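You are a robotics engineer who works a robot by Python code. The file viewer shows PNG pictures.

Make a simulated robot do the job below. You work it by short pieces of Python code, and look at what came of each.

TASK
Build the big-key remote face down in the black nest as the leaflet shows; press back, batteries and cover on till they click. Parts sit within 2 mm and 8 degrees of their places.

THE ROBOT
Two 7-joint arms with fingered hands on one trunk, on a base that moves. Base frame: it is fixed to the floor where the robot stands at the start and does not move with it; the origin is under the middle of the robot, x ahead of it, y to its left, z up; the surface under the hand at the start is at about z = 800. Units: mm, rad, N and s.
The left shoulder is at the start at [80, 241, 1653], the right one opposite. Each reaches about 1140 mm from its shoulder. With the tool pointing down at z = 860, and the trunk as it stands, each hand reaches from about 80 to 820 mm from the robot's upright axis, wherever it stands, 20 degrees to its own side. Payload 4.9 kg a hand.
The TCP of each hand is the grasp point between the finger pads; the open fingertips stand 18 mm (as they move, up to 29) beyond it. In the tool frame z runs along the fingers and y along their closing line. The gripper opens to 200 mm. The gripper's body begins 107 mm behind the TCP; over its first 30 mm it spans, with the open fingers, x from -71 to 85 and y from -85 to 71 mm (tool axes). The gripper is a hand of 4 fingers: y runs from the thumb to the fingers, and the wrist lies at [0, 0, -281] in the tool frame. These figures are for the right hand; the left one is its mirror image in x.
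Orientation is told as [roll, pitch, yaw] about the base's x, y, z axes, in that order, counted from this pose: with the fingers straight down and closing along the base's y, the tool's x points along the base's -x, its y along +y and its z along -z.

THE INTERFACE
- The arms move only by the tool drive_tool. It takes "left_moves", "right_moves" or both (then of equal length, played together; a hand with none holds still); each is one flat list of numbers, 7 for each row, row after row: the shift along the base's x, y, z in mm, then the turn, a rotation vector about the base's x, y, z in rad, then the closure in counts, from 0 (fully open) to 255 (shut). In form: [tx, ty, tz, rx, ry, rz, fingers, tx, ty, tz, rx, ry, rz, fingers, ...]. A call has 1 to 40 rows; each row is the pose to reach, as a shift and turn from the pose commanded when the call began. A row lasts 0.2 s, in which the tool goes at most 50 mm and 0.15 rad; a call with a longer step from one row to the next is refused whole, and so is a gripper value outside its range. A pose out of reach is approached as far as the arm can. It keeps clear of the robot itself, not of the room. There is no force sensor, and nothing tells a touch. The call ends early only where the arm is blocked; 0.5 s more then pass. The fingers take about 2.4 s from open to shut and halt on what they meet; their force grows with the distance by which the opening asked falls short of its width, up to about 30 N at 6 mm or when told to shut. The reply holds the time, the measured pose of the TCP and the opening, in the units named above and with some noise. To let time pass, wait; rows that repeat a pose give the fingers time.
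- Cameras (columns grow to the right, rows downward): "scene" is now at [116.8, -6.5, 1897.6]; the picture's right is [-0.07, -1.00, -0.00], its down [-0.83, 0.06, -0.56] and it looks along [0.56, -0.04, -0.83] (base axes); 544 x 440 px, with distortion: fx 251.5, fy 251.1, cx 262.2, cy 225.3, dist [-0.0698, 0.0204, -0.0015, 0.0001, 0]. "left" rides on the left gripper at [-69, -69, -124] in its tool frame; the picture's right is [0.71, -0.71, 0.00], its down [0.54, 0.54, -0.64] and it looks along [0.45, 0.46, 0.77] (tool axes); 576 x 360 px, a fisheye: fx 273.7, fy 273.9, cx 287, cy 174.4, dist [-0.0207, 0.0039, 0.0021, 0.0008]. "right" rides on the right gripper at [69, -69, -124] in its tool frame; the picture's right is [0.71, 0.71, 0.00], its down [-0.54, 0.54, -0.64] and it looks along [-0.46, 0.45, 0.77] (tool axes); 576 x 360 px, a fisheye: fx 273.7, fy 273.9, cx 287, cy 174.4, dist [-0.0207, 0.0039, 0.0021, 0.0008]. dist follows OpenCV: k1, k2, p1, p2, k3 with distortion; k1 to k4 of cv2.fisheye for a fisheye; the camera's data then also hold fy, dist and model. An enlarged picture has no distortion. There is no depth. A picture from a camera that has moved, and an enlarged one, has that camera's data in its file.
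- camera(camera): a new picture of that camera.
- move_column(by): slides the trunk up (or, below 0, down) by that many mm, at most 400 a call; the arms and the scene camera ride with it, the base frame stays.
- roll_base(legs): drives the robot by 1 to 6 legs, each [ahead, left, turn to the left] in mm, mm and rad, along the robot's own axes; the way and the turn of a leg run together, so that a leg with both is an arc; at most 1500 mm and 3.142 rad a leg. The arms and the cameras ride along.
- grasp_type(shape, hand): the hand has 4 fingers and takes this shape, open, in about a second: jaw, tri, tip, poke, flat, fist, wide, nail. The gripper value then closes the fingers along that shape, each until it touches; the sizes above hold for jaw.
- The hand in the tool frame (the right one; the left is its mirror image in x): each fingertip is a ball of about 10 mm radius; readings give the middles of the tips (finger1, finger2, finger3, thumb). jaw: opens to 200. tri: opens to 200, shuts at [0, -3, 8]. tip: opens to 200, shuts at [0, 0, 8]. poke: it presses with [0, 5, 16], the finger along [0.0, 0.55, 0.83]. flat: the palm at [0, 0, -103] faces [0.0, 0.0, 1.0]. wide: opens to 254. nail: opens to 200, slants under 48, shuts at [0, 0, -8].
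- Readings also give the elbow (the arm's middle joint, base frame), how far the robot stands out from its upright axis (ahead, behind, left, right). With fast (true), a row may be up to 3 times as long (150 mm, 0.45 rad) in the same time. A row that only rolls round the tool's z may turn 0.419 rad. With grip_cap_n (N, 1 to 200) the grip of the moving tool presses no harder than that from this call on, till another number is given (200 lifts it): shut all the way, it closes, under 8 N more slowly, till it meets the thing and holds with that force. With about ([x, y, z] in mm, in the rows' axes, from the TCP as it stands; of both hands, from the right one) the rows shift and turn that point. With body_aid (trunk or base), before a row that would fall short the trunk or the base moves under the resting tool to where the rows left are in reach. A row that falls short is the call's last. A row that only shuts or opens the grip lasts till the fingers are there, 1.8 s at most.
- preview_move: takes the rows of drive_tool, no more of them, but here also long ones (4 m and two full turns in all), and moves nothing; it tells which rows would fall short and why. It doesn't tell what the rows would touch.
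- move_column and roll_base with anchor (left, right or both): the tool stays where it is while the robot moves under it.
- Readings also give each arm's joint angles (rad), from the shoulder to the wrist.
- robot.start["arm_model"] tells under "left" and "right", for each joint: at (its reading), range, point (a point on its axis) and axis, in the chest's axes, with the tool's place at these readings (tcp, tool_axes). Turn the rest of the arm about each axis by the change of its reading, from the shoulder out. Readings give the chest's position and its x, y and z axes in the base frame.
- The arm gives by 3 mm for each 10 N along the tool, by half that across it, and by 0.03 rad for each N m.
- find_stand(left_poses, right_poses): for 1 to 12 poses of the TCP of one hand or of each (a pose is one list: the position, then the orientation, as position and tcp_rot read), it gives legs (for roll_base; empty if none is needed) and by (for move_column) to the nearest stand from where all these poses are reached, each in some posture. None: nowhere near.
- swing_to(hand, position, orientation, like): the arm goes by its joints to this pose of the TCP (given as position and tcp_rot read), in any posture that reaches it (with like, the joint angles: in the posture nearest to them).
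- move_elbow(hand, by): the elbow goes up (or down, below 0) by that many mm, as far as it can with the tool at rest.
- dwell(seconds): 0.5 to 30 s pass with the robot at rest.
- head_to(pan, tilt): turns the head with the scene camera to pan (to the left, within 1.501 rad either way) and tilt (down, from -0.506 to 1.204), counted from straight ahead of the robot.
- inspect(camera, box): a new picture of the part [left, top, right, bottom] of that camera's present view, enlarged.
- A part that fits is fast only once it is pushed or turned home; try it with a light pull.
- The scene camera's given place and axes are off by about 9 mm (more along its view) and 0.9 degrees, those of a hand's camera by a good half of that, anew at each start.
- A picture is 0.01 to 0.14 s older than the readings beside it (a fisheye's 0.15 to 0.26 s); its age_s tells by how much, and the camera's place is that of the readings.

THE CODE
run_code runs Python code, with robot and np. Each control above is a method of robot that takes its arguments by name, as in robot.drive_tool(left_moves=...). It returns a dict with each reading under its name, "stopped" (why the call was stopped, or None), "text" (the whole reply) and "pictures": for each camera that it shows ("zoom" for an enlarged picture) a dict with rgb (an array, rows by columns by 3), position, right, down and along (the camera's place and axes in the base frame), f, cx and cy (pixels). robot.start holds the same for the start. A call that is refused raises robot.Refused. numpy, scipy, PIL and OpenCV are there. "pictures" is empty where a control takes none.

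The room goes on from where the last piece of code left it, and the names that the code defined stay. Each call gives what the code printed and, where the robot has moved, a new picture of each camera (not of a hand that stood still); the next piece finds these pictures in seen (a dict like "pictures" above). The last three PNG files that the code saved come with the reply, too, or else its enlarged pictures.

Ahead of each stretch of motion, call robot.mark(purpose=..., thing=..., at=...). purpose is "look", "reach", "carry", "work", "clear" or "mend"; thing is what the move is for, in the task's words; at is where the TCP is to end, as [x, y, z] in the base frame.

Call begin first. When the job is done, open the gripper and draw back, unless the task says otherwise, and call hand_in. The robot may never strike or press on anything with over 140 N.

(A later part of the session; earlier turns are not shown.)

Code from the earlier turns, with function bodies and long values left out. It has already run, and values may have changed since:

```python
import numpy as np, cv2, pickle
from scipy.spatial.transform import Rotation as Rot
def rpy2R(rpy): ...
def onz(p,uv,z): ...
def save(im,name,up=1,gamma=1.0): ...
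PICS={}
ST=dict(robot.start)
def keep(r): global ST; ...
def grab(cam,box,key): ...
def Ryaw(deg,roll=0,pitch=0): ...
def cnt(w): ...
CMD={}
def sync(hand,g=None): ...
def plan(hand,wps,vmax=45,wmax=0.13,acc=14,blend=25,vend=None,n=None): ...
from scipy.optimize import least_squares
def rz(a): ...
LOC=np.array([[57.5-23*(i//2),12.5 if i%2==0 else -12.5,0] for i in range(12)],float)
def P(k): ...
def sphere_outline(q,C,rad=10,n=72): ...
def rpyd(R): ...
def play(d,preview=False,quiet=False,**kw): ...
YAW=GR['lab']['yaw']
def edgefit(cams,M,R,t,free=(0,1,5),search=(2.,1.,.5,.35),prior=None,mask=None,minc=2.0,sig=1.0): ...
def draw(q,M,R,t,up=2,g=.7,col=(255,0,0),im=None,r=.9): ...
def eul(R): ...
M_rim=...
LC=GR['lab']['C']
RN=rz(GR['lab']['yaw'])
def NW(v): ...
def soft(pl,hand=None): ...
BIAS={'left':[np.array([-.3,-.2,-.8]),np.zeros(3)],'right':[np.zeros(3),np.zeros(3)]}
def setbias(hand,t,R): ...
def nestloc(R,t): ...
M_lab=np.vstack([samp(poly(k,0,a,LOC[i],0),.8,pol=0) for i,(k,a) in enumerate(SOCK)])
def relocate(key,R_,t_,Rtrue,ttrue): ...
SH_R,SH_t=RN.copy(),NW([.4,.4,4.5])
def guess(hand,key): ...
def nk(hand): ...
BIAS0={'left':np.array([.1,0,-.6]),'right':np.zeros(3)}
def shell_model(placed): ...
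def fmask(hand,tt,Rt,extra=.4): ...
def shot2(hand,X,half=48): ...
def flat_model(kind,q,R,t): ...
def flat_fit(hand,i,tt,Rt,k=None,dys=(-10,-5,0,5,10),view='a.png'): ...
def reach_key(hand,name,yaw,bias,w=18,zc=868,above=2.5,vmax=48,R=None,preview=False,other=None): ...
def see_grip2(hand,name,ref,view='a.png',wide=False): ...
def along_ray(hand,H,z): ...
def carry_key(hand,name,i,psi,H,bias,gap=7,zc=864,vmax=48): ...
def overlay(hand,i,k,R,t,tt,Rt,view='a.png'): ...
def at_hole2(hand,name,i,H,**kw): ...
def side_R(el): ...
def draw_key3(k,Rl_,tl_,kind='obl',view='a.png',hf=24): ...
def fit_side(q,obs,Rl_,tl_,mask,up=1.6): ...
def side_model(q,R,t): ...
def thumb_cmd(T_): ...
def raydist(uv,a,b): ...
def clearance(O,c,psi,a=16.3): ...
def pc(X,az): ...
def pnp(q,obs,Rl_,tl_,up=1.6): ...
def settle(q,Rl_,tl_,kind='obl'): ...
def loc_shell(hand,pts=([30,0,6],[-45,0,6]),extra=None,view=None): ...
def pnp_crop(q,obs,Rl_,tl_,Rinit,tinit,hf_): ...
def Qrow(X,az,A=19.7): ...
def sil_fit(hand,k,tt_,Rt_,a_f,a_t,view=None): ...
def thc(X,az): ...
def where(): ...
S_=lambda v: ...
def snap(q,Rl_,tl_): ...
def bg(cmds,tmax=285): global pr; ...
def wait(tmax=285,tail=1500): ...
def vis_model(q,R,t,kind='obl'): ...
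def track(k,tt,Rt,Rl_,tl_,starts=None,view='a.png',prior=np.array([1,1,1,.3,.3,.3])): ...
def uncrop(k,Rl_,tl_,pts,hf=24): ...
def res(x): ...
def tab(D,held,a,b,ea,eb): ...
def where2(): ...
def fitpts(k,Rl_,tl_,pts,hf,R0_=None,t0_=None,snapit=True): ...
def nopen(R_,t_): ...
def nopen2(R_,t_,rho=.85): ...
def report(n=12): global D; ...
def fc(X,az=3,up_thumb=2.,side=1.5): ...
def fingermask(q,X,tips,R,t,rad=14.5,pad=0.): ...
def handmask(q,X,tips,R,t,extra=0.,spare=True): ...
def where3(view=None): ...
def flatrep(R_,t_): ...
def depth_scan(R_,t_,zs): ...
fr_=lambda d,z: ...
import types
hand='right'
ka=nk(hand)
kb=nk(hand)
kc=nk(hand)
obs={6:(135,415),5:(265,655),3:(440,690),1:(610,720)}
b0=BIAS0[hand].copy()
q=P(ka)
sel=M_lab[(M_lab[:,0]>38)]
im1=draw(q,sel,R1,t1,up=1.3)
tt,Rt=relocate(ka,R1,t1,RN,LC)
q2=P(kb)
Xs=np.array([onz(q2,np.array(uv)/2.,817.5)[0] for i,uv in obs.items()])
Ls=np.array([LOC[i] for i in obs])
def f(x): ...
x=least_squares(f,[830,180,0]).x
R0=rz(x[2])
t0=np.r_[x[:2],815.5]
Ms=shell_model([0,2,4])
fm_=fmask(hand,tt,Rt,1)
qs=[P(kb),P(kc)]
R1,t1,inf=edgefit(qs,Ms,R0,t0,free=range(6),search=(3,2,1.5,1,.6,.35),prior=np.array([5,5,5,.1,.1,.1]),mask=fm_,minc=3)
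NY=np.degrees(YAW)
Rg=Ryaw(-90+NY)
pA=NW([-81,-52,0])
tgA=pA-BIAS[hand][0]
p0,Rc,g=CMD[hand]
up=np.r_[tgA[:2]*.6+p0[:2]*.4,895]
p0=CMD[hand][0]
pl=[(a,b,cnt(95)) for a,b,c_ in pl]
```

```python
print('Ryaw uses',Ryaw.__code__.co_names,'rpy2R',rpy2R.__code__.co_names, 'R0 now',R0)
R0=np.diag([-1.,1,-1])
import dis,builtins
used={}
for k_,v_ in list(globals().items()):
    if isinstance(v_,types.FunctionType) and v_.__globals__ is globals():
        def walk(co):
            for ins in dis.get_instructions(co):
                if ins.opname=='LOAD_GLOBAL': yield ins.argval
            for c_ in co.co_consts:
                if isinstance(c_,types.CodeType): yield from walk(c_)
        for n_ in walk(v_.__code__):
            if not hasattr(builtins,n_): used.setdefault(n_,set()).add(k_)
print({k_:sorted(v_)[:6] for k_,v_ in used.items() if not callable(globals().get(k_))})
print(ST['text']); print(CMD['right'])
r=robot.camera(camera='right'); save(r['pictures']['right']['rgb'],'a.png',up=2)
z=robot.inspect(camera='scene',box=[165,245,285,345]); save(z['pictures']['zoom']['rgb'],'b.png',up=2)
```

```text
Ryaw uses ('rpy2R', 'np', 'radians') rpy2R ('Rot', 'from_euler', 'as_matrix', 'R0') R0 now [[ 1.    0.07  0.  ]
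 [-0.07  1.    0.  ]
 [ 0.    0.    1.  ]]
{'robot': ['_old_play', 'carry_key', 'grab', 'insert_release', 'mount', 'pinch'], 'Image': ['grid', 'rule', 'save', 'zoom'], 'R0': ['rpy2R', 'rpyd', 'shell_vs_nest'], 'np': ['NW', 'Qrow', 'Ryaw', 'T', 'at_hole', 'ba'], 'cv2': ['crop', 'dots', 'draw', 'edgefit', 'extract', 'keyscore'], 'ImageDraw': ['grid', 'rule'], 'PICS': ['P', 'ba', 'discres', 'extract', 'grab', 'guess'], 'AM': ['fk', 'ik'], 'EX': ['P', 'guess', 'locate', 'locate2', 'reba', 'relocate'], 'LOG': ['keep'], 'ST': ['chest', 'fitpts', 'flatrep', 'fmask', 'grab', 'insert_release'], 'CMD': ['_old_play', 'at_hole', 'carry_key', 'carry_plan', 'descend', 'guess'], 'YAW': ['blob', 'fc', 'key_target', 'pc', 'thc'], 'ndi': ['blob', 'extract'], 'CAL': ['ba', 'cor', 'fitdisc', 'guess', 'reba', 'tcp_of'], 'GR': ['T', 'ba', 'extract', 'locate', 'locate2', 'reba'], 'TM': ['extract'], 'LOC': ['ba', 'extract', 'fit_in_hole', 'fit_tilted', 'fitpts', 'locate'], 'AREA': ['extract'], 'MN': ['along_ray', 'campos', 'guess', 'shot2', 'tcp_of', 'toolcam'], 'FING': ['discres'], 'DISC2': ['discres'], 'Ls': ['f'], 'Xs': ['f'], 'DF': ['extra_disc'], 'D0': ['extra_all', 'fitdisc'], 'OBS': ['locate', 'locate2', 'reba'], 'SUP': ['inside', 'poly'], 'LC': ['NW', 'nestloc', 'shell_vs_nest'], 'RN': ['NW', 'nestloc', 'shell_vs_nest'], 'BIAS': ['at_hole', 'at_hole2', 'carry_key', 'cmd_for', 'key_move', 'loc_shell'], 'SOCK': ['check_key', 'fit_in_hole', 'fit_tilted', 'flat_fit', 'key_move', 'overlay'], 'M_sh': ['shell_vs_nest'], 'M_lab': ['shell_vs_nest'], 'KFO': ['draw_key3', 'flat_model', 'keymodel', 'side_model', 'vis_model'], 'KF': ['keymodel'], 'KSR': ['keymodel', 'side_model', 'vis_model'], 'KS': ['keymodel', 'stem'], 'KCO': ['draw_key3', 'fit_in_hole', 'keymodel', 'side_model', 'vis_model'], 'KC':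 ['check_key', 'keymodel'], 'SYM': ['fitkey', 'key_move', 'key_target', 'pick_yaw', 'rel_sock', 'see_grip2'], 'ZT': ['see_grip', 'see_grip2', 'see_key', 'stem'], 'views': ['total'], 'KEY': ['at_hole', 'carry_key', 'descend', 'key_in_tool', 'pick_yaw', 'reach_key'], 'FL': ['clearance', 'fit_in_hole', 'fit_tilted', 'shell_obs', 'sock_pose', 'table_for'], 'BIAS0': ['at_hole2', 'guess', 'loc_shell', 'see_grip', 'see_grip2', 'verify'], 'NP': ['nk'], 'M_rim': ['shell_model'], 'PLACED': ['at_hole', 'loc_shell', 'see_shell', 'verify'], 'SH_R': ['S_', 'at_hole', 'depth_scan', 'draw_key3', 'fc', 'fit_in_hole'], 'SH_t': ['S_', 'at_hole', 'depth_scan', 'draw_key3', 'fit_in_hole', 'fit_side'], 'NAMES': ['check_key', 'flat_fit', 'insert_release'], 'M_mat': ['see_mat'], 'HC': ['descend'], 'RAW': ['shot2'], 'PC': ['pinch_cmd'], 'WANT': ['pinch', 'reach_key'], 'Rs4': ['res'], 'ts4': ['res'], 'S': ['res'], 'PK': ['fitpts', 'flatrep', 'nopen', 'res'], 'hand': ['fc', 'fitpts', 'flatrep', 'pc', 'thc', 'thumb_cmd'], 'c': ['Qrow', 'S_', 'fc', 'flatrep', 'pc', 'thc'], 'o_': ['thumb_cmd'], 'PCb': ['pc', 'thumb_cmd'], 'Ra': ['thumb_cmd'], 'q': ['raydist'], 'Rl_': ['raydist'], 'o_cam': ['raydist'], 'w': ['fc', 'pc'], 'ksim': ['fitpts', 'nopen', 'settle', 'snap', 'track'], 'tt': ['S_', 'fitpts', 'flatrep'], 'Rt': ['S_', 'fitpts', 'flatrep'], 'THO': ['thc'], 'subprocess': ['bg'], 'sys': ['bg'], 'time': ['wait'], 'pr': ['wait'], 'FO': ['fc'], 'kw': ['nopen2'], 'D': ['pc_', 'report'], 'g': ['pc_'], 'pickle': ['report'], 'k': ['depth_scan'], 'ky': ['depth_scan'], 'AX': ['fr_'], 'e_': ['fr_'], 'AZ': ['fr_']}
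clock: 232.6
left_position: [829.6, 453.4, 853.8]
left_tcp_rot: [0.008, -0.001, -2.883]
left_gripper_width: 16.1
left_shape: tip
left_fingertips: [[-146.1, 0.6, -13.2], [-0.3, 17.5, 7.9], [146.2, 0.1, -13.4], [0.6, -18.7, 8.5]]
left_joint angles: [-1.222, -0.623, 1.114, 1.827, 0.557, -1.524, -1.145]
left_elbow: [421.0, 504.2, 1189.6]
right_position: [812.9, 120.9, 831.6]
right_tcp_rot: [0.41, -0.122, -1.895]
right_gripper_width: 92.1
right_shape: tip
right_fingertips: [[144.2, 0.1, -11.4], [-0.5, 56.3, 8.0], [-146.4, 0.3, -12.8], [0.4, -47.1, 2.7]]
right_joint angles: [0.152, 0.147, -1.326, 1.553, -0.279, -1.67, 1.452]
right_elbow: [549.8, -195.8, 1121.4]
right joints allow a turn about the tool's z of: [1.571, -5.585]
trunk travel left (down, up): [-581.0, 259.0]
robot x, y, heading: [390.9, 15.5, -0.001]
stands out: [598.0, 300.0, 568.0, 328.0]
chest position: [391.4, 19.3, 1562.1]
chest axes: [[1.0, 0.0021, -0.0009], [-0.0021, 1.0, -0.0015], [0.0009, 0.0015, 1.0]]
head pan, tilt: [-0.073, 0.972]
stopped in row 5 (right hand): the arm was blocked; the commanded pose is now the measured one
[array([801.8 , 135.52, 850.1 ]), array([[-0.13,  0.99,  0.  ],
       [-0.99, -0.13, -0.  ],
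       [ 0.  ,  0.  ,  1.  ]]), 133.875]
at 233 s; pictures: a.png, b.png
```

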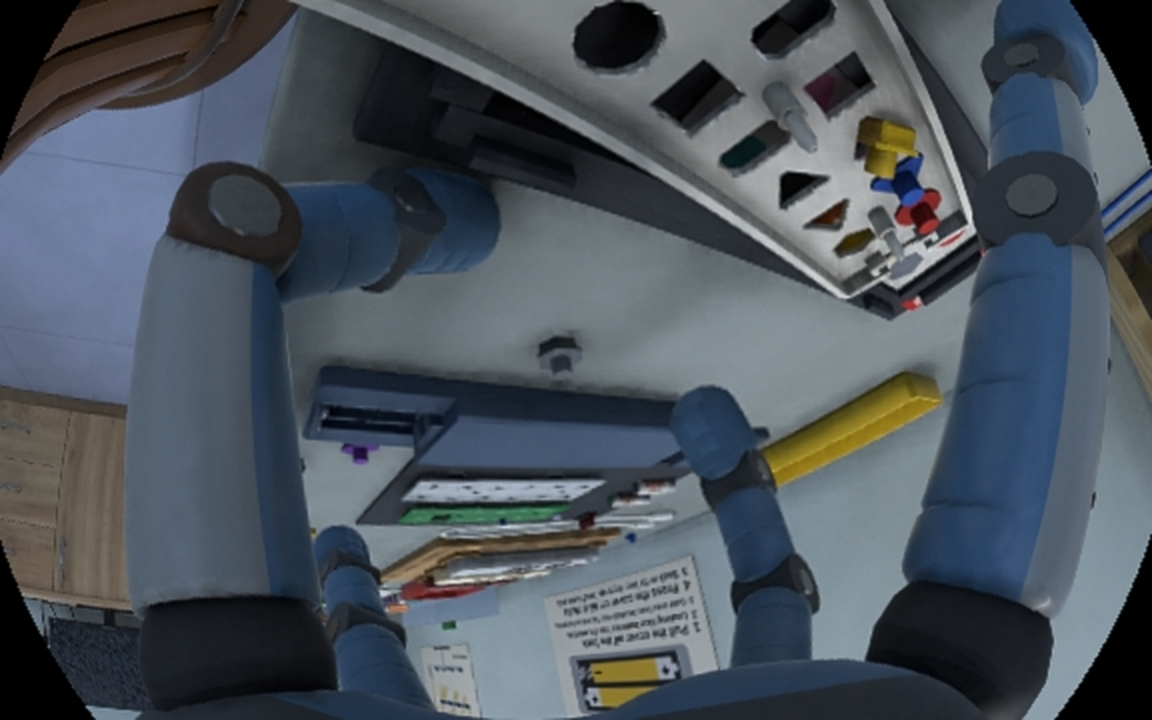

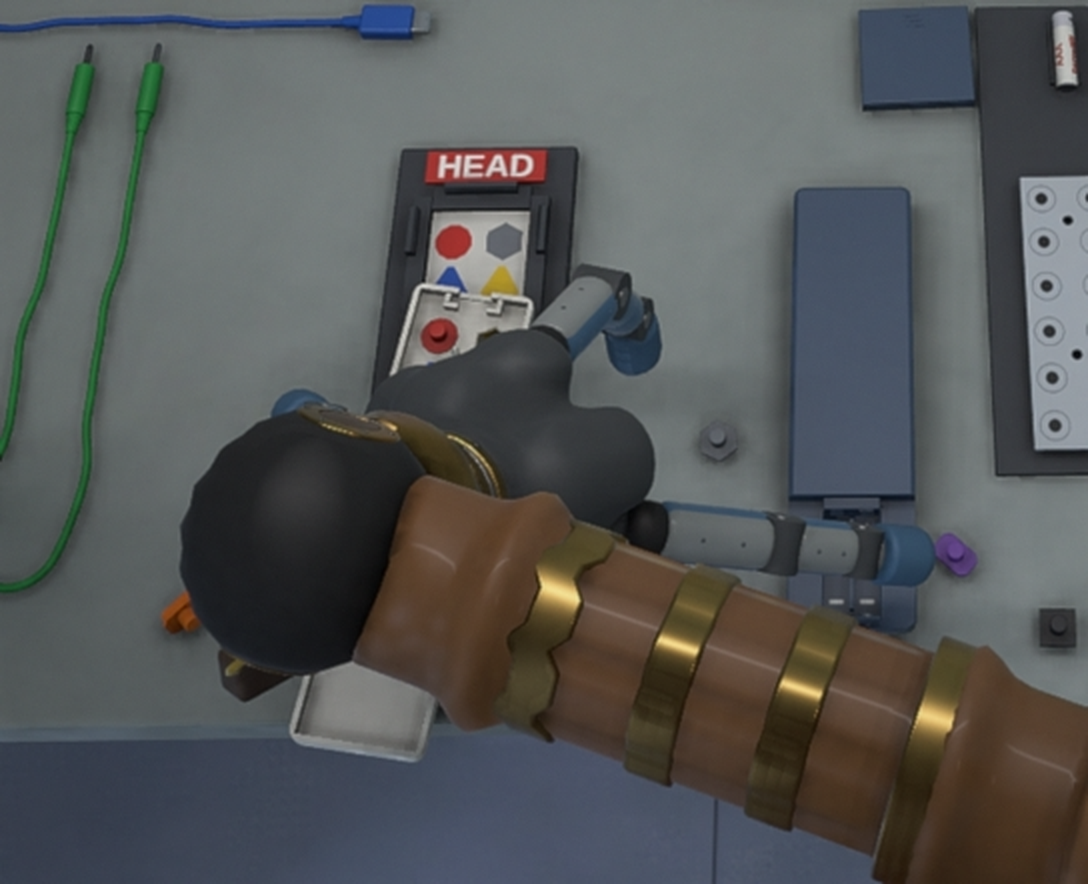

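```python
_play1=play
TILT=[3.]
class Halt(Exception): pass
def play(d,preview=False,quiet=False,**kw):
    assert np.allclose(R0,np.diag([-1.,1,-1]))
    if preview: return _play1(d,preview=True)
    for k,v in d.items():
        tl=max(np.degrees(np.arccos(np.clip(-r_[1][2,2],-1,1))) for r_ in v)
        if tl>TILT[0]: raise Halt('tilt %.1f'%tl)
        if min(r_[0][2] for r_ in v)<798: raise Halt('too low')
    txt=_play1(d,preview=True)
    if not txt.startswith('every row is in reach') and 'body_aid' not in kw: raise Halt(txt)
    r=_play1(d,quiet=quiet,**kw)
    if r['stopped']:
        for k in d: sync(k,CMD[k][2])
        raise Halt(r['stopped'])
    return r
sync('right',cnt(92)); print(CMD['right'],rpyd(CMD['right'][1]),rpyd(Ryaw(-93)))
p0,Rc,g=CMD[hand]; Rg=Ryaw(-90+NY)
pl=soft(plan(hand,[(p0+[0,0,35],Rc,cnt(92)),(np.array([805,135,890.]),Rg,cnt(95))],vmax=16,acc=8,blend=12))
for a,b,c_ in pl: print(a,rpyd(b),c_)
print(play({hand:pl},preview=True))
```

```text
[array([812.9, 120.9, 831.6]), array([[ 0.32,  0.88,  0.34],
       [ 0.94, -0.25, -0.23],
       [-0.12,  0.4 , -0.91]]), 137.70000000000002] [  23.49   -6.99 -108.58] [  0.   0. -93.]
[812.9  120.9  838.22] [  23.49   -6.99 -108.58] 137.70000000000002
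[812.9  120.9  850.86] [  23.49   -6.99 -108.58] 137.70000000000002
[812.6  121.43 863.66] [  23.49   -6.99 -108.58] 137.70000000000002
[811.24 123.86 871.51] [  18.4    -6.06 -105.13] 136.89768941748022
[809.38 127.18 877.02] [  12.78   -4.66 -101.38] 135.99734778283812
[807.52 130.5  882.52] [  7.27  -2.91 -97.79] 135.09700614819604
[805.87 133.45 887.43] [  2.47  -1.06 -94.76] 134.2952029741316
[805.13 134.77 889.61] [  0.37  -0.16 -93.46] 133.875
[805.03 134.95 889.92] [  0.07  -0.03 -93.28] 133.875
[805. 135. 890.] [  0.     0.   -93.23] 133.875
every row is in reach
right fingertips at the last pose, as now bent (base frame): [[808.0, 278.0, 891.0], [857.0, 130.0, 875.0], [792.0, -12.0, 895.0], [754.0, 136.0, 876.0]]
at 233 s; pictures: scene
```

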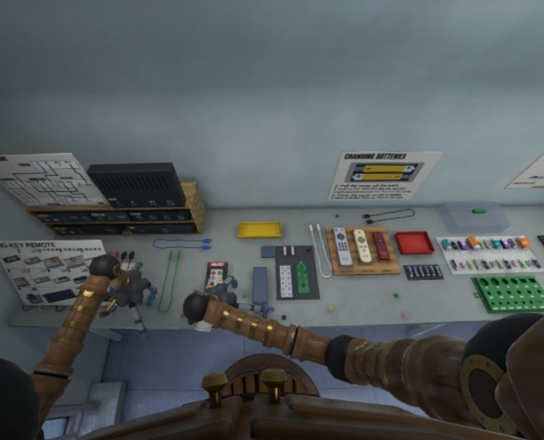

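```python
robot.mark(purpose='mend',thing='front shell',at=[805,135,890])
TILT[0]=26; play({hand:pl},grip_cap_n=200); TILT[0]=3
def loc_label(hand,xmin=38,view=None):
    k=shot2(hand,NW([50,0,0]),70); b0=BIAS0[hand].copy(); BIAS0[hand]=BIAS[hand][0]*[1.6,1.6,1]; tt,Rt=guess(hand,k); BIAS0[hand]=b0
    q=P(k); sel=M_lab[M_lab[:,0]>xmin]; fm_=fmask(hand,tt,Rt,1); best=None
    for dx in (-4,0,4):
        for dy in (-4,0,4):
            try:
                Ra,ta,inf=edgefit([q],sel,RN,LC+[dx,dy,0],free=(0,1),search=(3,2,1),minc=3,mask=fm_)
                Ra,ta,inf=edgefit([q],sel,Ra,ta,free=range(6),search=(1,.6,.4),prior=np.array([2,2,1,.002,.002,.003]),minc=3,mask=fm_)
            except Exception as e: continue
            if best is None or inf['n']*inf['inl']>best[2]['n']*best[2]['inl']: best=(Ra,ta,inf)
    Ra,ta,inf=best; print('label seen off by',ta-LC,eul(Ra@RN.T),inf)
    if view: save(draw(q,sel,Ra,ta,up=1.5),view)
    tt,Rt=relocate(k,Ra,ta,RN,LC); setbias(hand,tt,Rt); return tt,Rt
tt,Rt=loc_label(hand,view='a.png')
kb=shot2(hand,NW([-30,0,10]),90); save(PICS[kb]['rgb'],'b.png',up=1.8)
```

```text
right t 235.1 pos [800.4 133.6 880.5] err [-4.6 -1.4 -9.5] rpy [  1.83  -0.29 -93.33] rerr [-0.39 -1.81 -0.1 ] w 92.9 q [0.283, 0.157, -1.251, 1.717, 0.12, -1.752, 1.049] chestz 1562.6
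  tips [[145.6, 0.3, -11.3], [-0.2, 56.9, 8.4], [-146.4, 0.3, -12.8], [0.5, -57.2, 8.1]]
label seen off by [3.61 2.31 3.88] [ 0.35 -0.05  0.12] {'n': 127, 'med': 0.024, 'inl': 0.96}
bias [-6.37  2.37 -8.98] [-0.81 -1.76 -0.23]
at 235 s; pictures: scene, right, a.png, b.png
```

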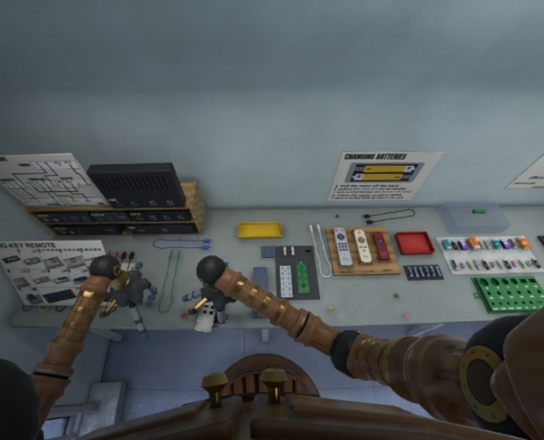

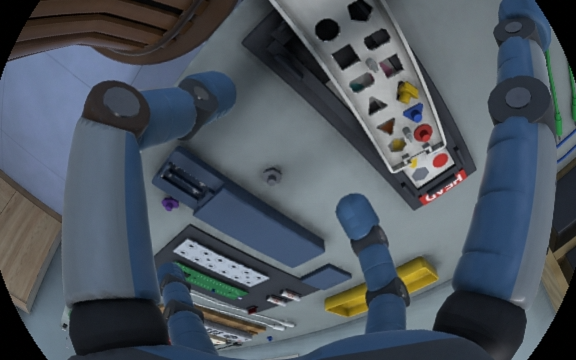

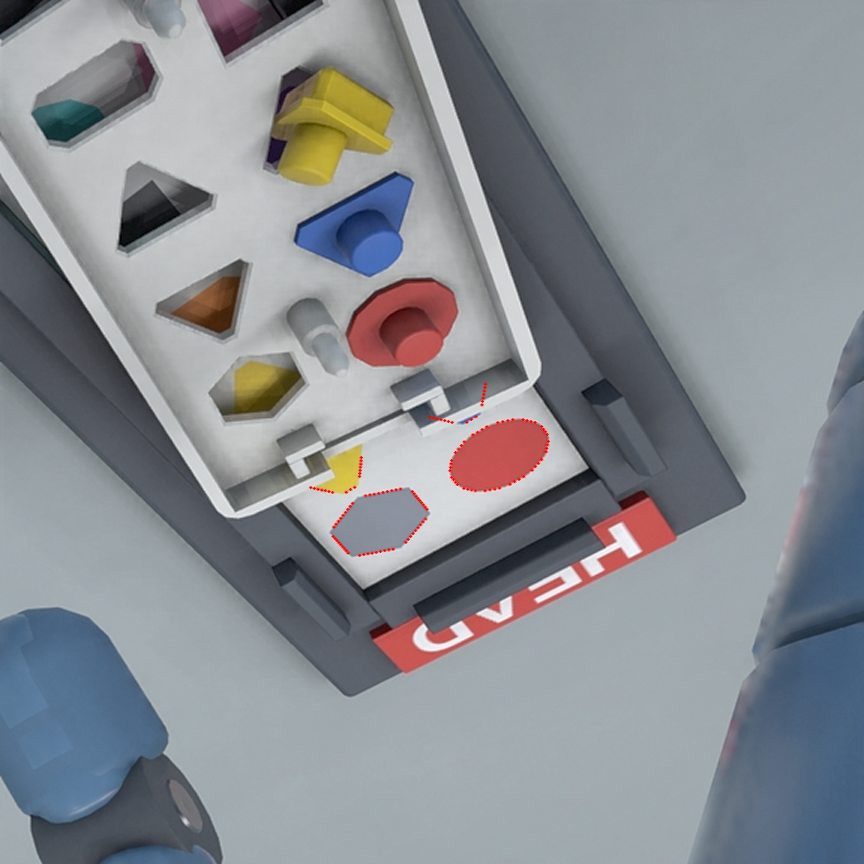

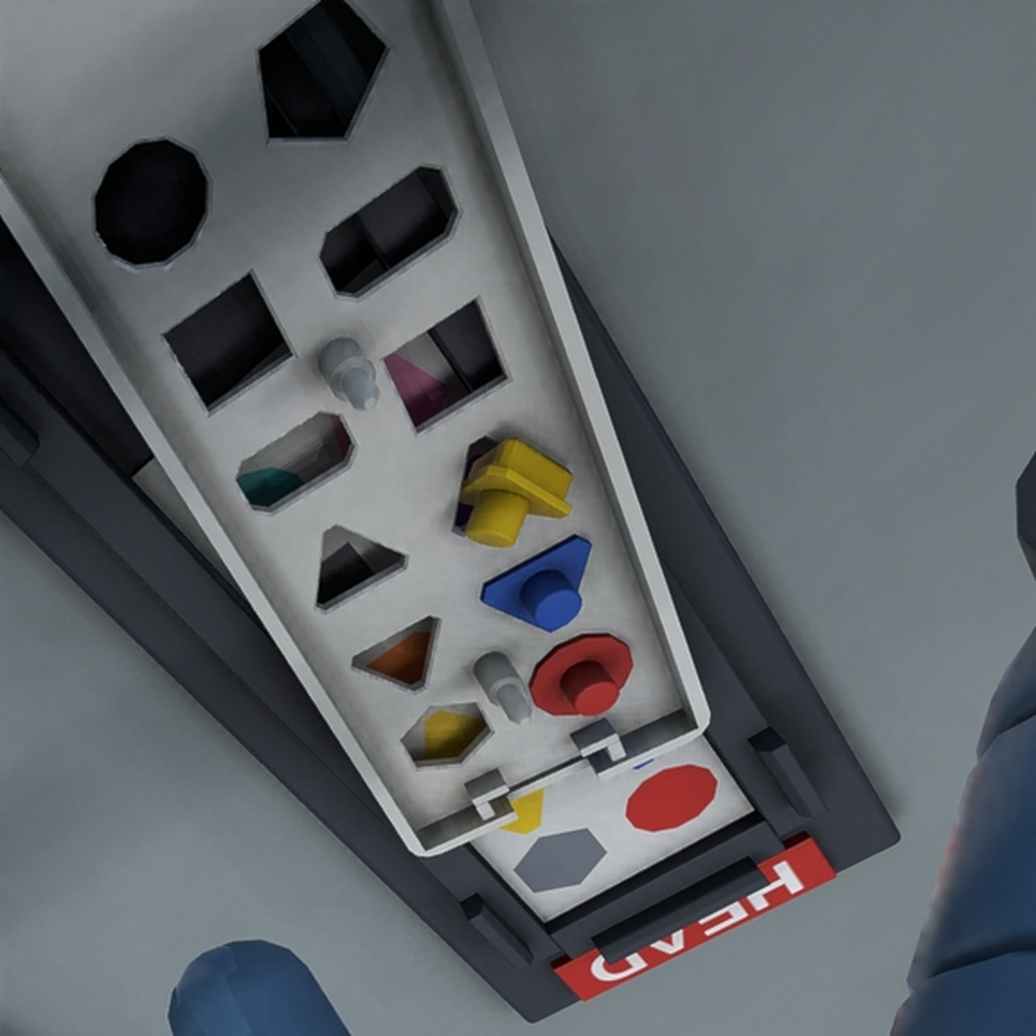

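```python
CMD[hand][0]=np.array(ST['right_position'])-[-0.4,1.2,-1.1]; CMD[hand][1]=Rot.from_rotvec(np.radians([-.4,-1.83,-.05])).as_matrix()@CMD[hand][1]
setbias(hand,tt,Rt); BIAS[hand][1]=np.zeros(3); print(CMD[hand][0],rpyd(CMD[hand][1]))
print(robot.preview_move(right_moves=[0,0,0,0,0,0,CMD[hand][2]])['text']); print([np.round(CMD[hand][0]+CMD[hand][1]@np.array(tp),1) for tp in ST['right_fingertips']])
def fit_shell(hand,ks,tt,Rt,Ra,ta,placed=(0,2,4),view=None,search=(3,2,1.5,1,.6,.35)):
    Ms_=shell_model(list(placed)); fm_=fmask(hand,tt,Rt,1); qs=[P(k_) for k_ in ks]
    Rb,tb,inf=edgefit(qs,Ms_,Ra,ta,free=range(6),search=search,prior=np.array([5,5,5,.1,.1,.1]),mask=fm_,minc=3); print(tb,eul(Rb),inf,'nest',nestloc(Rb,tb))
    if view: save(np.hstack([draw(q_,Ms_,Rb,tb,up=1.5) for q_ in qs]),view)
    return Rb,tb
ob_={6:(447,365),5:(350,568),3:(402,658),1:(445,738),7:(295,462),9:(228,340),8:(388,230),11:(152,202)}
qb=P(kb); XX=np.array([onz(qb,np.array(uv_)/1.8,819.5)[0] for uv_ in ob_.values()]); LL=np.array([LOC[i] for i in ob_])
xx=least_squares(lambda v:((rz(v[2])@LL.T).T[:,:2]+v[:2]-XX[:,:2]).ravel(),[830,180,0]).x; print(xx,np.degrees(xx[2]))
S1=fit_shell(hand,[kb],tt,Rt,rz(xx[2])@Rot.from_euler('y',2.5,degrees=True).as_matrix(),np.r_[xx[:2],817.5],view='a.png')
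for c_ in ([80,29,0],[80,-29,0],[-129,29,0],[-129,-29,0],[57.5,12.5,-2.8],[34.5,12.5,-2.8]): print(c_,RN.T@(S1[1]+S1[0]@np.array(c_,float)-LC))
```

```text
bias [-2.17  4.97 -0.58] [-0.41  0.07 -0.18]
[800.8 132.4 881.6] [  1.85  -0.3  -93.29]
every row is in reach
right fingertips at the last pose, as now bent (base frame): [[808.0, 279.0, 892.0], [858.0, 130.0, 875.0], [792.0, -12.0, 895.0], [744.0, 137.0, 871.0]]
[array([809.1, 277.8, 892.2]), array([857.8, 128.9, 875. ]), array([792.3, -13.7, 895.2]), array([744. , 136.1, 871.7])]
[830.95 200.17  -0.21] -12.234138307025786
[831.35 200.01 817.56] [  1.29   2.13 -11.74] {'n': 457, 'med': 0.044, 'inl': 0.93} nest (array([-53.73,   8.62,   8.32]), array([ 1.29,  2.13, -8.51]))
[80, 29, 0] [29.65 25.46  5.99]
[80, -29, 0] [ 21.02 -31.88   4.69]
[-129, 29, 0] [-176.91   56.36   13.77]
[-129, -29, 0] [-185.53   -0.98   12.47]
[57.5, 12.5, -2.8] [ 4.86 12.55  3.66]
[34.5, 12.5, -2.8] [-17.87  15.95   4.52]
at 235 s; pictures: scene, a.png
```

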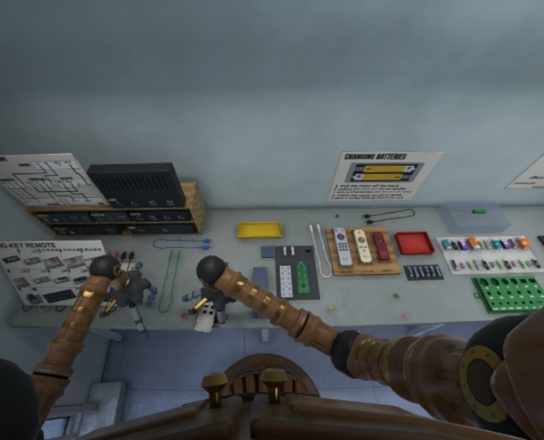

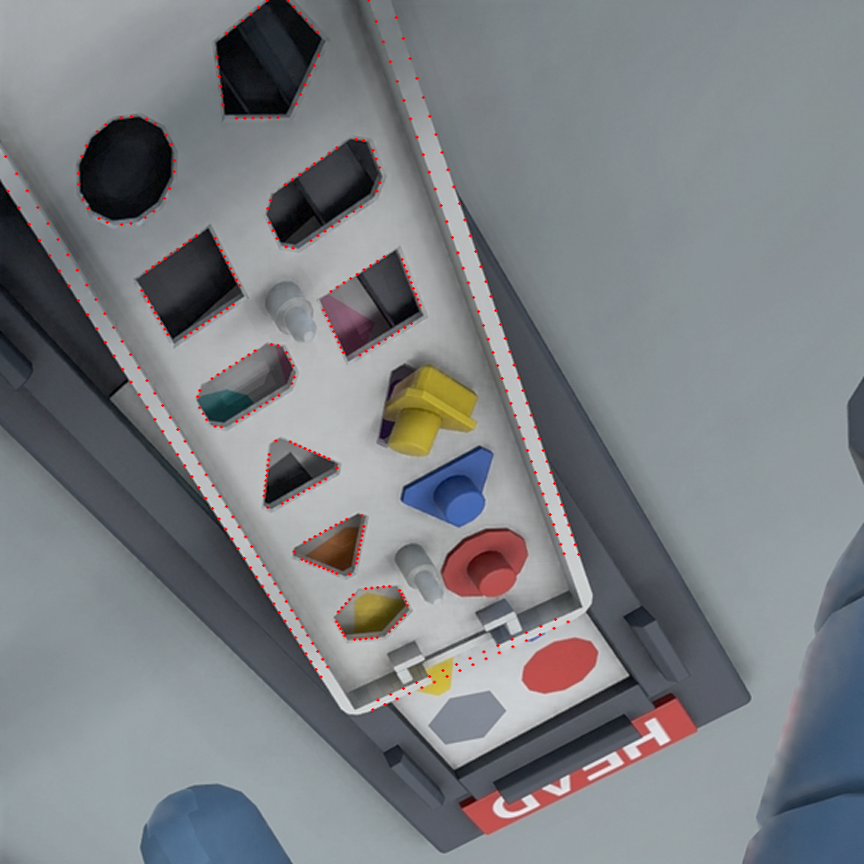

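```python
qa=P(ka)
for nm,uv_,z_ in [('rail corner head-left',(567,340),813.74),('rail right',(385,598),813.74),('left post top a',(418,312),820.7),('left post top b',(555,340),820.7),('right post top a',(247,600),820.7),('right post top b',(352,620),820.7),('pocket L',(492,383),813.74),('pocket R',(360,578),809.24)]:
    print(nm,RN.T@(onz(qa,np.array(uv_)/1.5,z_)[0]-LC))
def two_tips(hand,A,B,z,tz=8.2):
    """thumb at nest point A, finger at B (ball centres), tips at height z"""
    A=NW([A[0],A[1],0]); B=NW([B[0],B[1],0]); m=(A+B)/2; m[2]=z+tz
    return m-BIAS[hand][0], Ryaw(np.degrees(np.arctan2(*(B-A)[1::-1]))-90)
DD=114.+6
def AB(yA,yB,xm=-46):
    dx=np.sqrt(DD**2-(yA-yB)**2); return (xm-dx/2,yA),(xm+dx/2,yB)
print(AB(60,-45),AB(44,-41.5))
pS,RS=two_tips(hand,*AB(60,-45),825.5); g=CMD[hand][2]
robot.mark(purpose='mend',thing='front shell',at=[float(v) for v in pS])
pl=soft(plan(hand,[(np.r_[pS[:2],872],RS,g),(pS+[0,0,10],None,g)],vmax=18,acc=9,blend=12)); print(len(pl),pS,rpyd(RS))
play({hand:pl},grip_cap_n=200)
tt,Rt=loc_label(hand); kb=shot2(hand,NW([-30,0,10]),110); S1=fit_shell(hand,[kb],tt,Rt,*S1,view='a.png')
for j in (3,1): print(RN.T@(tt+Rt@np.array(ST['right_fingertips'][j])-LC)+[0,0,LC[2]])
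```

```text
rail corner head-left [78.62 35.33  4.5 ]
rail right [ 79.15 -25.29   4.5 ]
left post top a [44.59 35.55 11.46]
left post top b [71.   36.55 11.46]
right post top a [ 45.37 -28.52  11.46]
right post top b [ 69.96 -28.23  11.46]
pocket L [70.51 24.76  4.5 ]
pocket R [ 74.26 -24.18   0.  ]
((np.float64(-75.04737509655563), 60), (np.float64(-16.952624903444374), -45)) ((np.float64(-88.10032660205857), 44), (np.float64(-3.8996733979414344), -41.5))
13 [841.18 193.48 834.28] [   0.      0.   -154.28]
right t 238.0 pos [841.  195.1 842.8] err [-0.18  1.62 -1.48] rpy [   0.06   -0.11 -154.35] rerr [-0.1   0.08 -0.08] w 93.0 q [-0.157, 0.332, -0.93, 1.41, 0.265, -1.611, 2.197] chestz 1562.1
  tips [[145.6, 0.3, -11.3], [-0.2, 56.9, 8.4], [-146.4, 0.3, -12.8], [0.5, -57.2, 8.1]]
label seen off by [-1.32 -0.31 -0.11] [-0.06 -0.03  0.13] {'n': 136, 'med': 0.034, 'inl': 1.0}
bias [ 0.02  5.46 -0.78] [-0.08  0.16 -0.25]
[831.56 200.03 817.54] [  1.33   2.12 -11.67] {'n': 401, 'med': 0.034, 'inl': 0.93} nest (array([-53.52,   8.65,   8.3 ]), array([ 1.33,  2.12, -8.44]))
[-70.89  58.51 835.4 ]
[-16.71 -41.91 835.1 ]
at 238 s; pictures: scene, right, a.png
```

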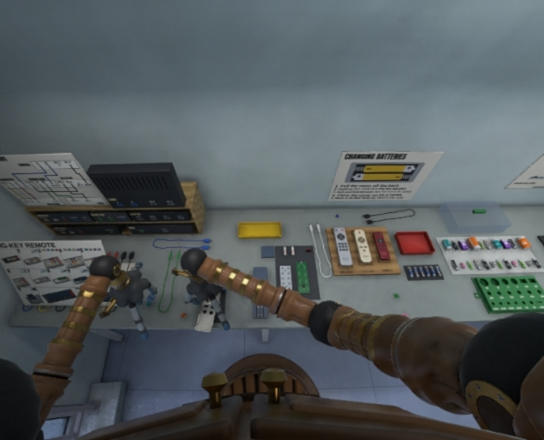

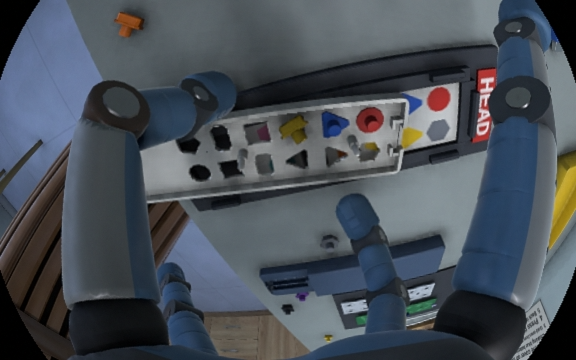

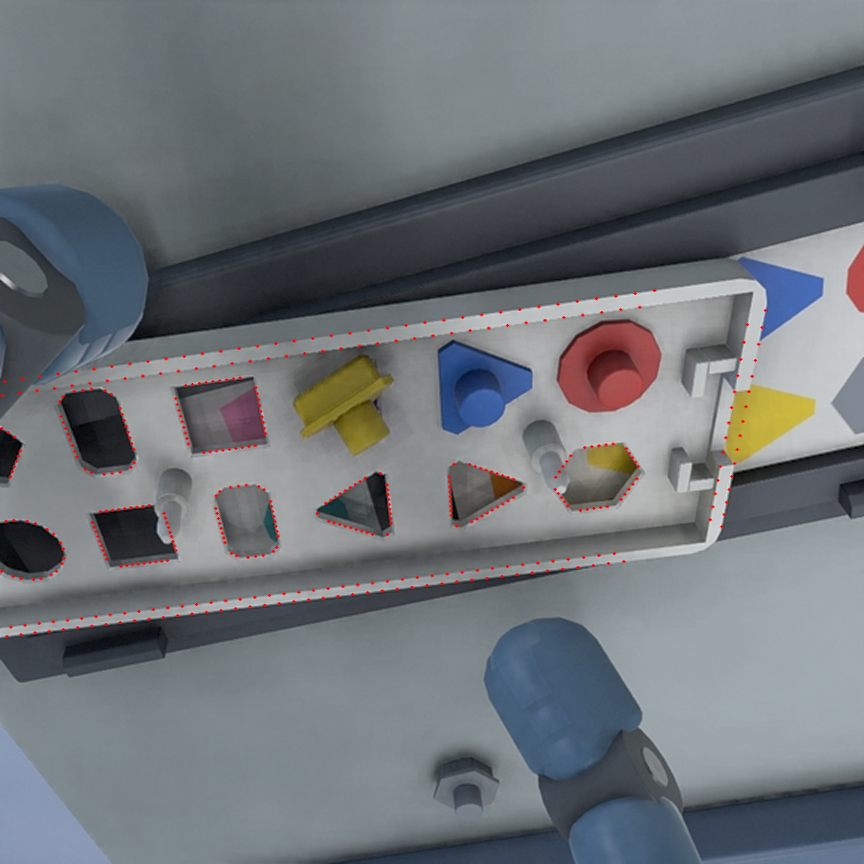

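```python
BIAS[hand][1]=np.zeros(3)
def ab_rows(a0,a1,n,z=825.5):
    out=[]
    for f_ in np.linspace(0,1,n+1)[1:]:
        s_=f_*f_*(3-2*f_); yA,yB,xm=np.array(a0)+(np.array(a1)-np.array(a0))*s_
        p_,R_=two_tips(hand,*AB(yA,yB,xm),z); out.append((p_,R_,CMD[hand][2]))
    return out
pS,RS=two_tips(hand,*AB(59,-45,-42),825.5)
robot.mark(purpose='mend',thing='front shell',at=[float(v) for v in two_tips(hand,*AB(44.5,-42,-40),825.5)[0]])
pl=[(pS+[0,0,5],RS,g),(pS+[0,0,1],RS,g)]+ab_rows((59,-45,-42),(44.5,-42,-40),10)
play({hand:pl},grip_cap_n=200)
tt,Rt=loc_label(hand); kb=shot2(hand,NW([-30,0,10]),110)
Sg=(RN@Rot.from_euler('xyz',[0,2.4,-2],degrees=True).as_matrix(),NW([-53.5,2.5,8.1]))
S1=fit_shell(hand,[kb],tt,Rt,*Sg,view='a.png')
for j in (3,1):
    w_=tt+Rt@np.array(ST['right_fingertips'][j]); print(RN.T@(w_-LC)+[0,0,LC[2]],'in shell',S1[0].T@(w_-S1[1]))
```

```text
right t 240.5 pos [844.2 188.4 832.9] err [-0.42  1.99 -1.58] rpy [   0.34   -0.23 -139.69] rerr [-0.41 -0.05 -0.33] w 93.0 q [-0.096, 0.344, -1.009, 1.395, 0.288, -1.585, 1.948] chestz 1562.6
  tips [[145.6, 0.3, -11.3], [-0.2, 56.9, 8.4], [-146.4, 0.3, -12.8], [0.5, -57.2, 8.1]]
label seen off by [1.04 0.71 0.56] [-0.05 -0.1   0.15] {'n': 136, 'med': 0.035, 'inl': 1.0}
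bias [-0.71  4.99 -1.55] [-0.33  0.12 -0.4 ]
[832.2  189.64 815.5 ] [-6.49  1.89 -6.58] {'n': 264, 'med': 0.085, 'inl': 0.74} nest (array([-52.29,  -1.68,   6.26]), array([-6.49,  1.89, -3.35]))
[-79.71  42.54 824.65] in shell [-30.23  41.35  12.91]
[ -1.71 -40.74 824.7 ] in shell [ 52.44 -37.05   6.79]
at 243 s; pictures: scene, right, a.png
```

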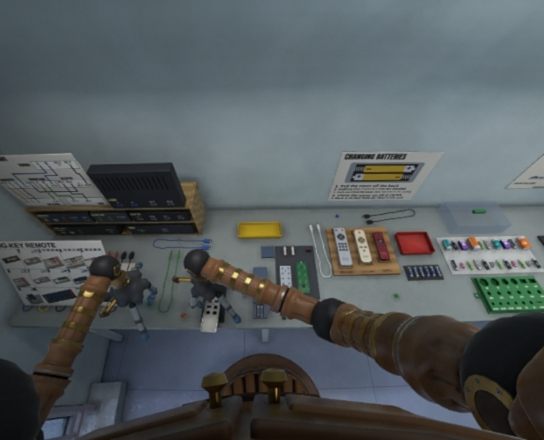

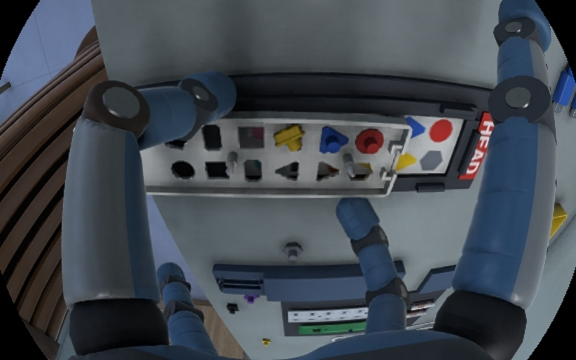

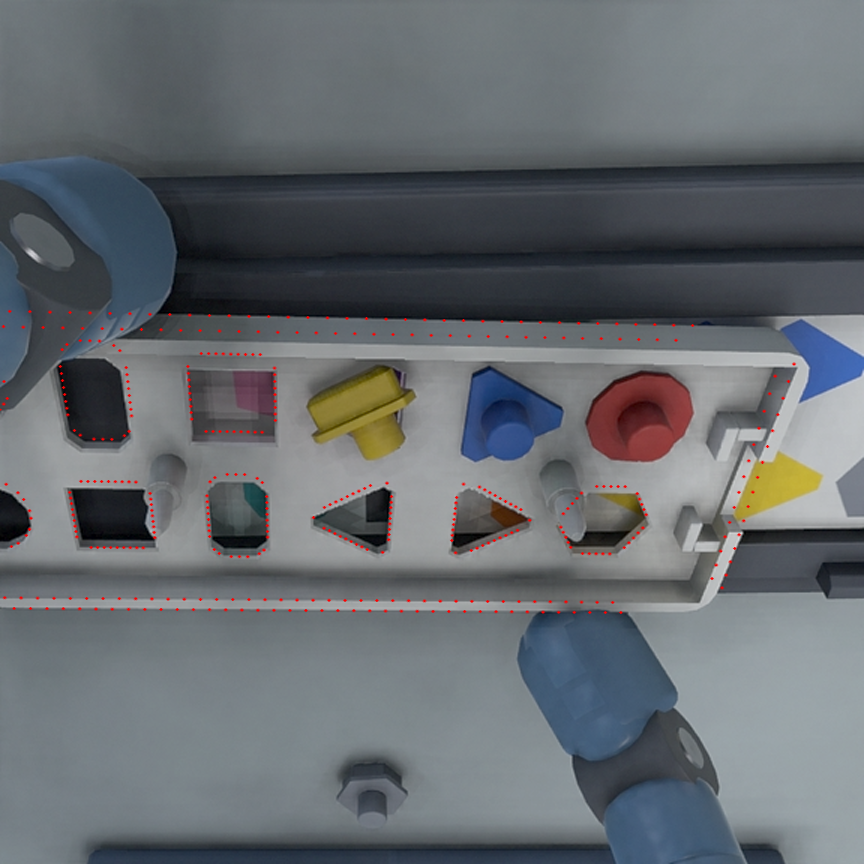

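```python
def fit_shell2(hand,ks,tt,Rt,x0,ys,yaws,z=8.1,pitch=2.4,placed=(0,2,4),view=None,dxs=(0,)):
    Ms_=shell_model(list(placed)); fm_=fmask(hand,tt,Rt,1); qs=[P(k_) for k_ in ks]; res_=[]
    for dx in dxs:
      for y_ in ys:
        for a_ in yaws:
            Ra=RN@Rot.from_euler('xyz',[0,pitch,a_],degrees=True).as_matrix()
            Rb,tb,inf=edgefit(qs,Ms_,Ra,NW([x0+dx,y_,z]),free=(0,1,5),search=(2,1.2),mask=fm_,minc=3)
            Rb,tb,inf=edgefit(qs,Ms_,Rb,tb,free=range(6),search=(1,.6,.35),prior=np.array([5,5,3,.05,.05,.1]),mask=fm_,minc=3); res_.append((inf['n']*inf['inl'],Rb,tb,inf))
    _,Rb,tb,inf=max(res_,key=lambda r_:r_[0]); print(inf,'nest',nestloc(Rb,tb),'head/tail',RN.T@(tb+Rb@[80,0,0]-LC),RN.T@(tb+Rb@[-129,0,0]-LC))
    if view: save(np.hstack([draw(q_,Ms_,Rb,tb,up=1.5) for q_ in qs]),view)
    return Rb,tb
S1=fit_shell2(hand,[kb],tt,Rt,-53,(-2,0,2),(-4,-2),view='a.png')
for j in (3,1):
    w_=tt+Rt@np.array(ST['right_fingertips'][j]); print(RN.T@(w_-LC)+[0,0,LC[2]],'in shell',S1[0].T@(w_-S1[1]))
```

```text
{'n': 373, 'med': 0.032, 'inl': 0.9} nest (array([-52.08,  -1.9 ,   8.33]), array([ 1.21,  2.08, -3.49])) head/tail [27.72 -6.77  5.43] [-180.75    5.95   13.  ]
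[-79.71  42.54 824.65] in shell [-30.52  42.79   5.08]
[ -1.71 -40.74 824.7 ] in shell [ 52.35 -35.5    9.79]
at 243 s; pictures: a.png
```

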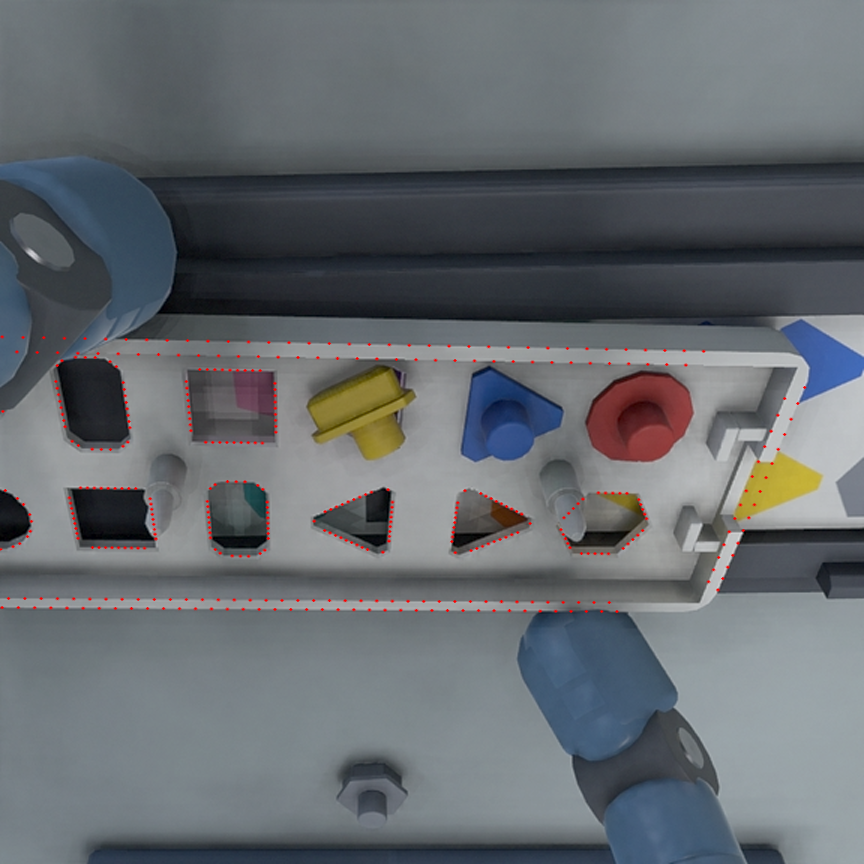

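```python
qb=P(kb); im=draw(qb,shell_model([0,2,4]),*S1,up=2)
for j in (3,1):
    w_=tt+Rt@np.array(ST['right_fingertips'][j]); uv_=sphere_outline(qb,w_,10)
    for u_,v_ in uv_*2: cv2.circle(im,(int(u_),int(v_)),1,(255,255,0),-1)
save(im,'a.png')
z_=robot.inspect(camera='scene',box=[180,265,250,335]); save(z_['pictures']['zoom']['rgb'],'b.png',up=2)
```

```text
at 245 s; pictures: a.png, b.png
```

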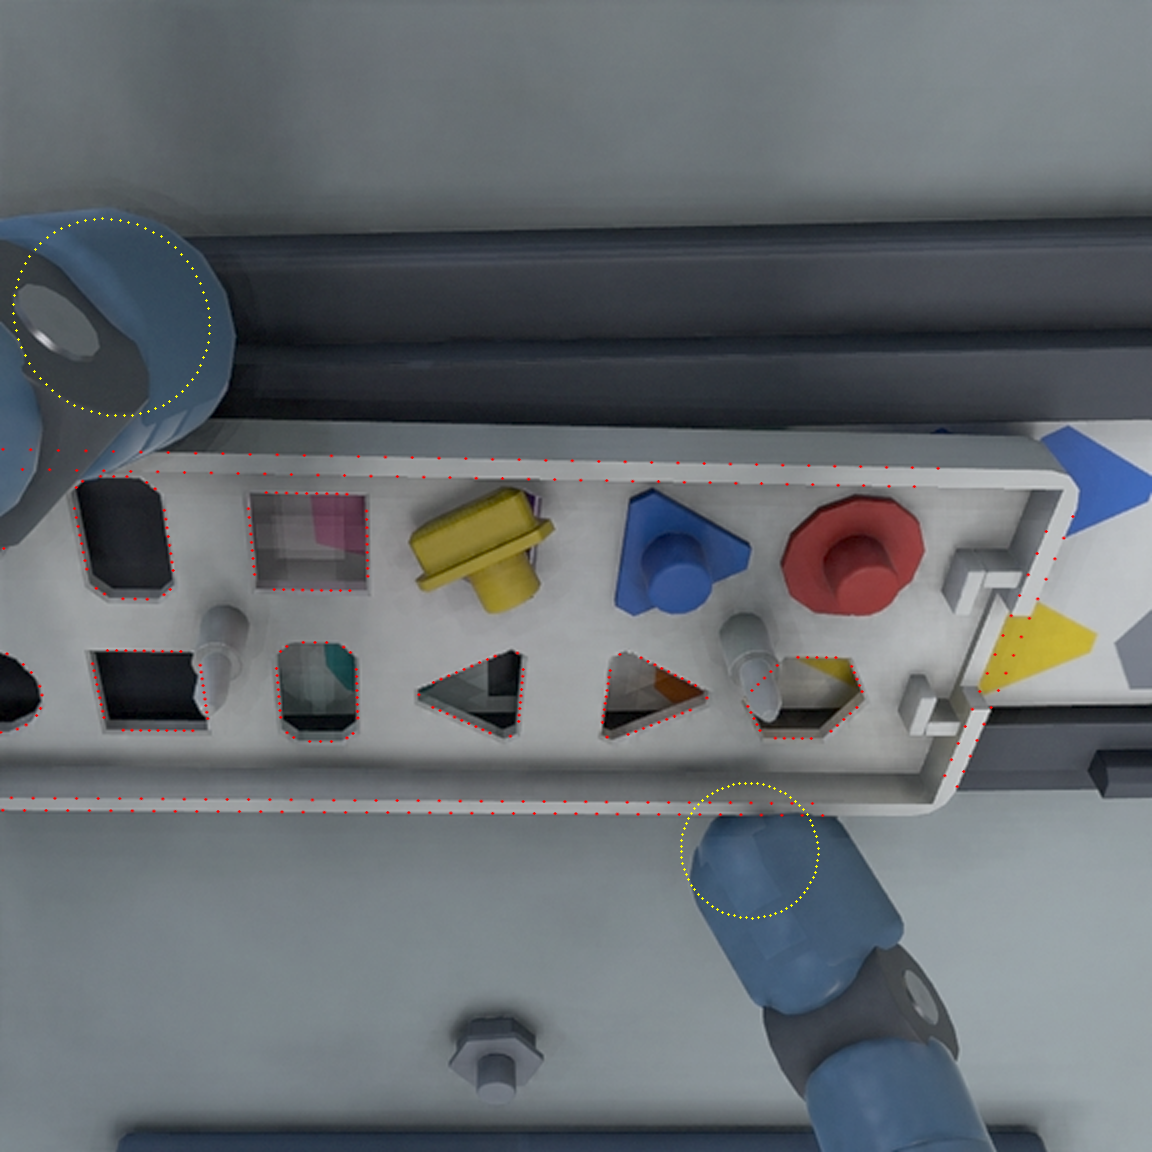

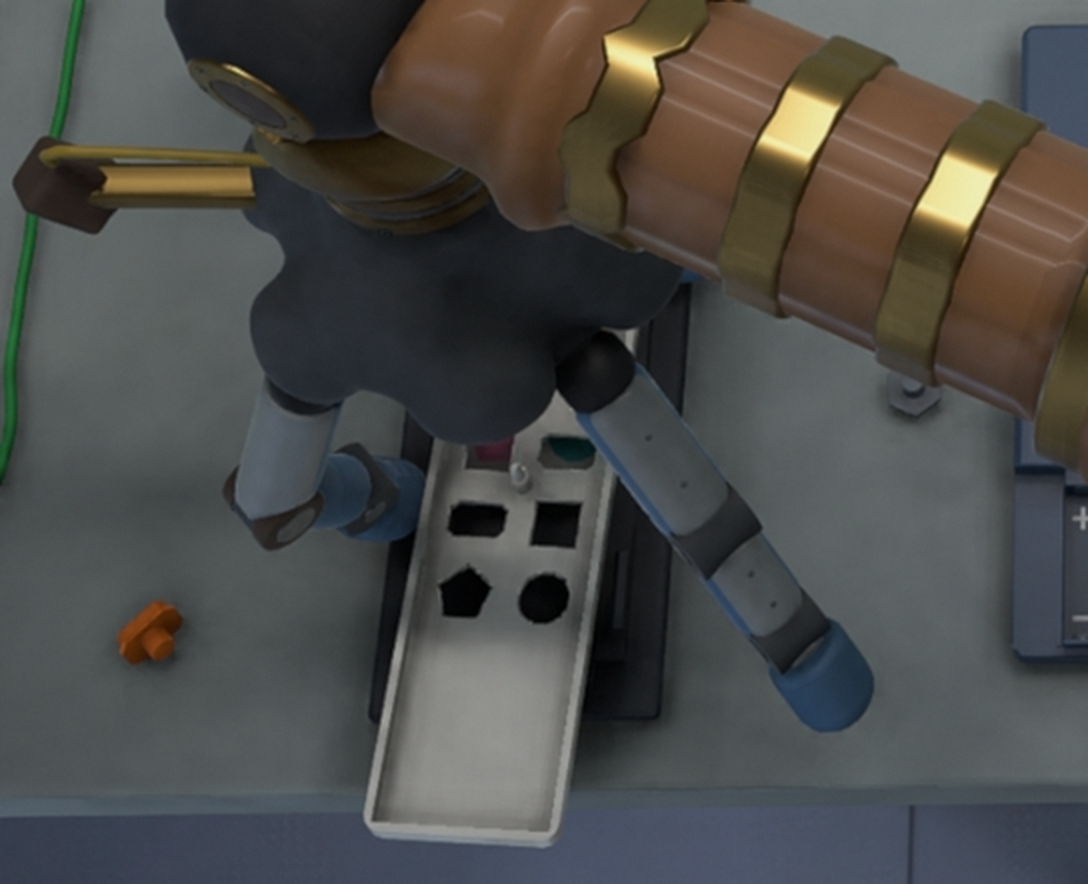

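```python
BIAS[hand]=[np.array([0.02,5.46,-0.78]),np.zeros(3)]
pl=ab_rows((44.5,-42,-40),(45.2,-36.6,-39),6,z=826.3)
robot.mark(purpose='mend',thing='front shell',at=[float(v) for v in pl[-1][0]])
play({hand:pl},grip_cap_n=200)
tt,Rt=loc_label(hand); kb=shot2(hand,NW([-30,0,10]),110)
S1=fit_shell2(hand,[kb],tt,Rt,-52,(-1.5,0.5,2.5),(-1.5,0),view='a.png')
for j in (3,1):
    w_=tt+Rt@np.array(ST['right_fingertips'][j]); print(RN.T@(w_-LC)+[0,0,LC[2]],'in shell',S1[0].T@(w_-S1[1]))
```

```text
right t 246.8 pos [844.9 189.8 832.7] err [-0.89  0.4  -2.58] rpy [  -0.06   -0.29 -136.36] rerr [-0.16  0.25 -0.16] w 93.5 q [-0.101, 0.358, -1.014, 1.384, 0.304, -1.583, 1.899] chestz 1562.6
  tips [[145.6, 0.3, -11.3], [-0.6, 58.0, 7.6], [-146.4, 0.3, -12.8], [0.5, -57.2, 8.1]]
label seen off by [ 0.66  1.11 -0.02] [ 0.04 -0.11  0.07] {'n': 136, 'med': 0.03, 'inl': 1.0}
bias [-0.85  4.21 -1.78] [-0.25  0.41 -0.19]
{'n': 370, 'med': 0.039, 'inl': 0.9} nest (array([-53.96,   1.34,   8.1 ]), array([ 1.41,  1.99, -0.87])) head/tail [25.98  0.12  5.32] [-182.87    3.31   12.59]
[-81.23  42.47 825.5 ] in shell [-28.16  40.87   6.18]
[  2.04 -37.15 825.8 ] in shell [ 56.26 -37.36  11.34]
at 247 s; pictures: scene, right, a.png
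```

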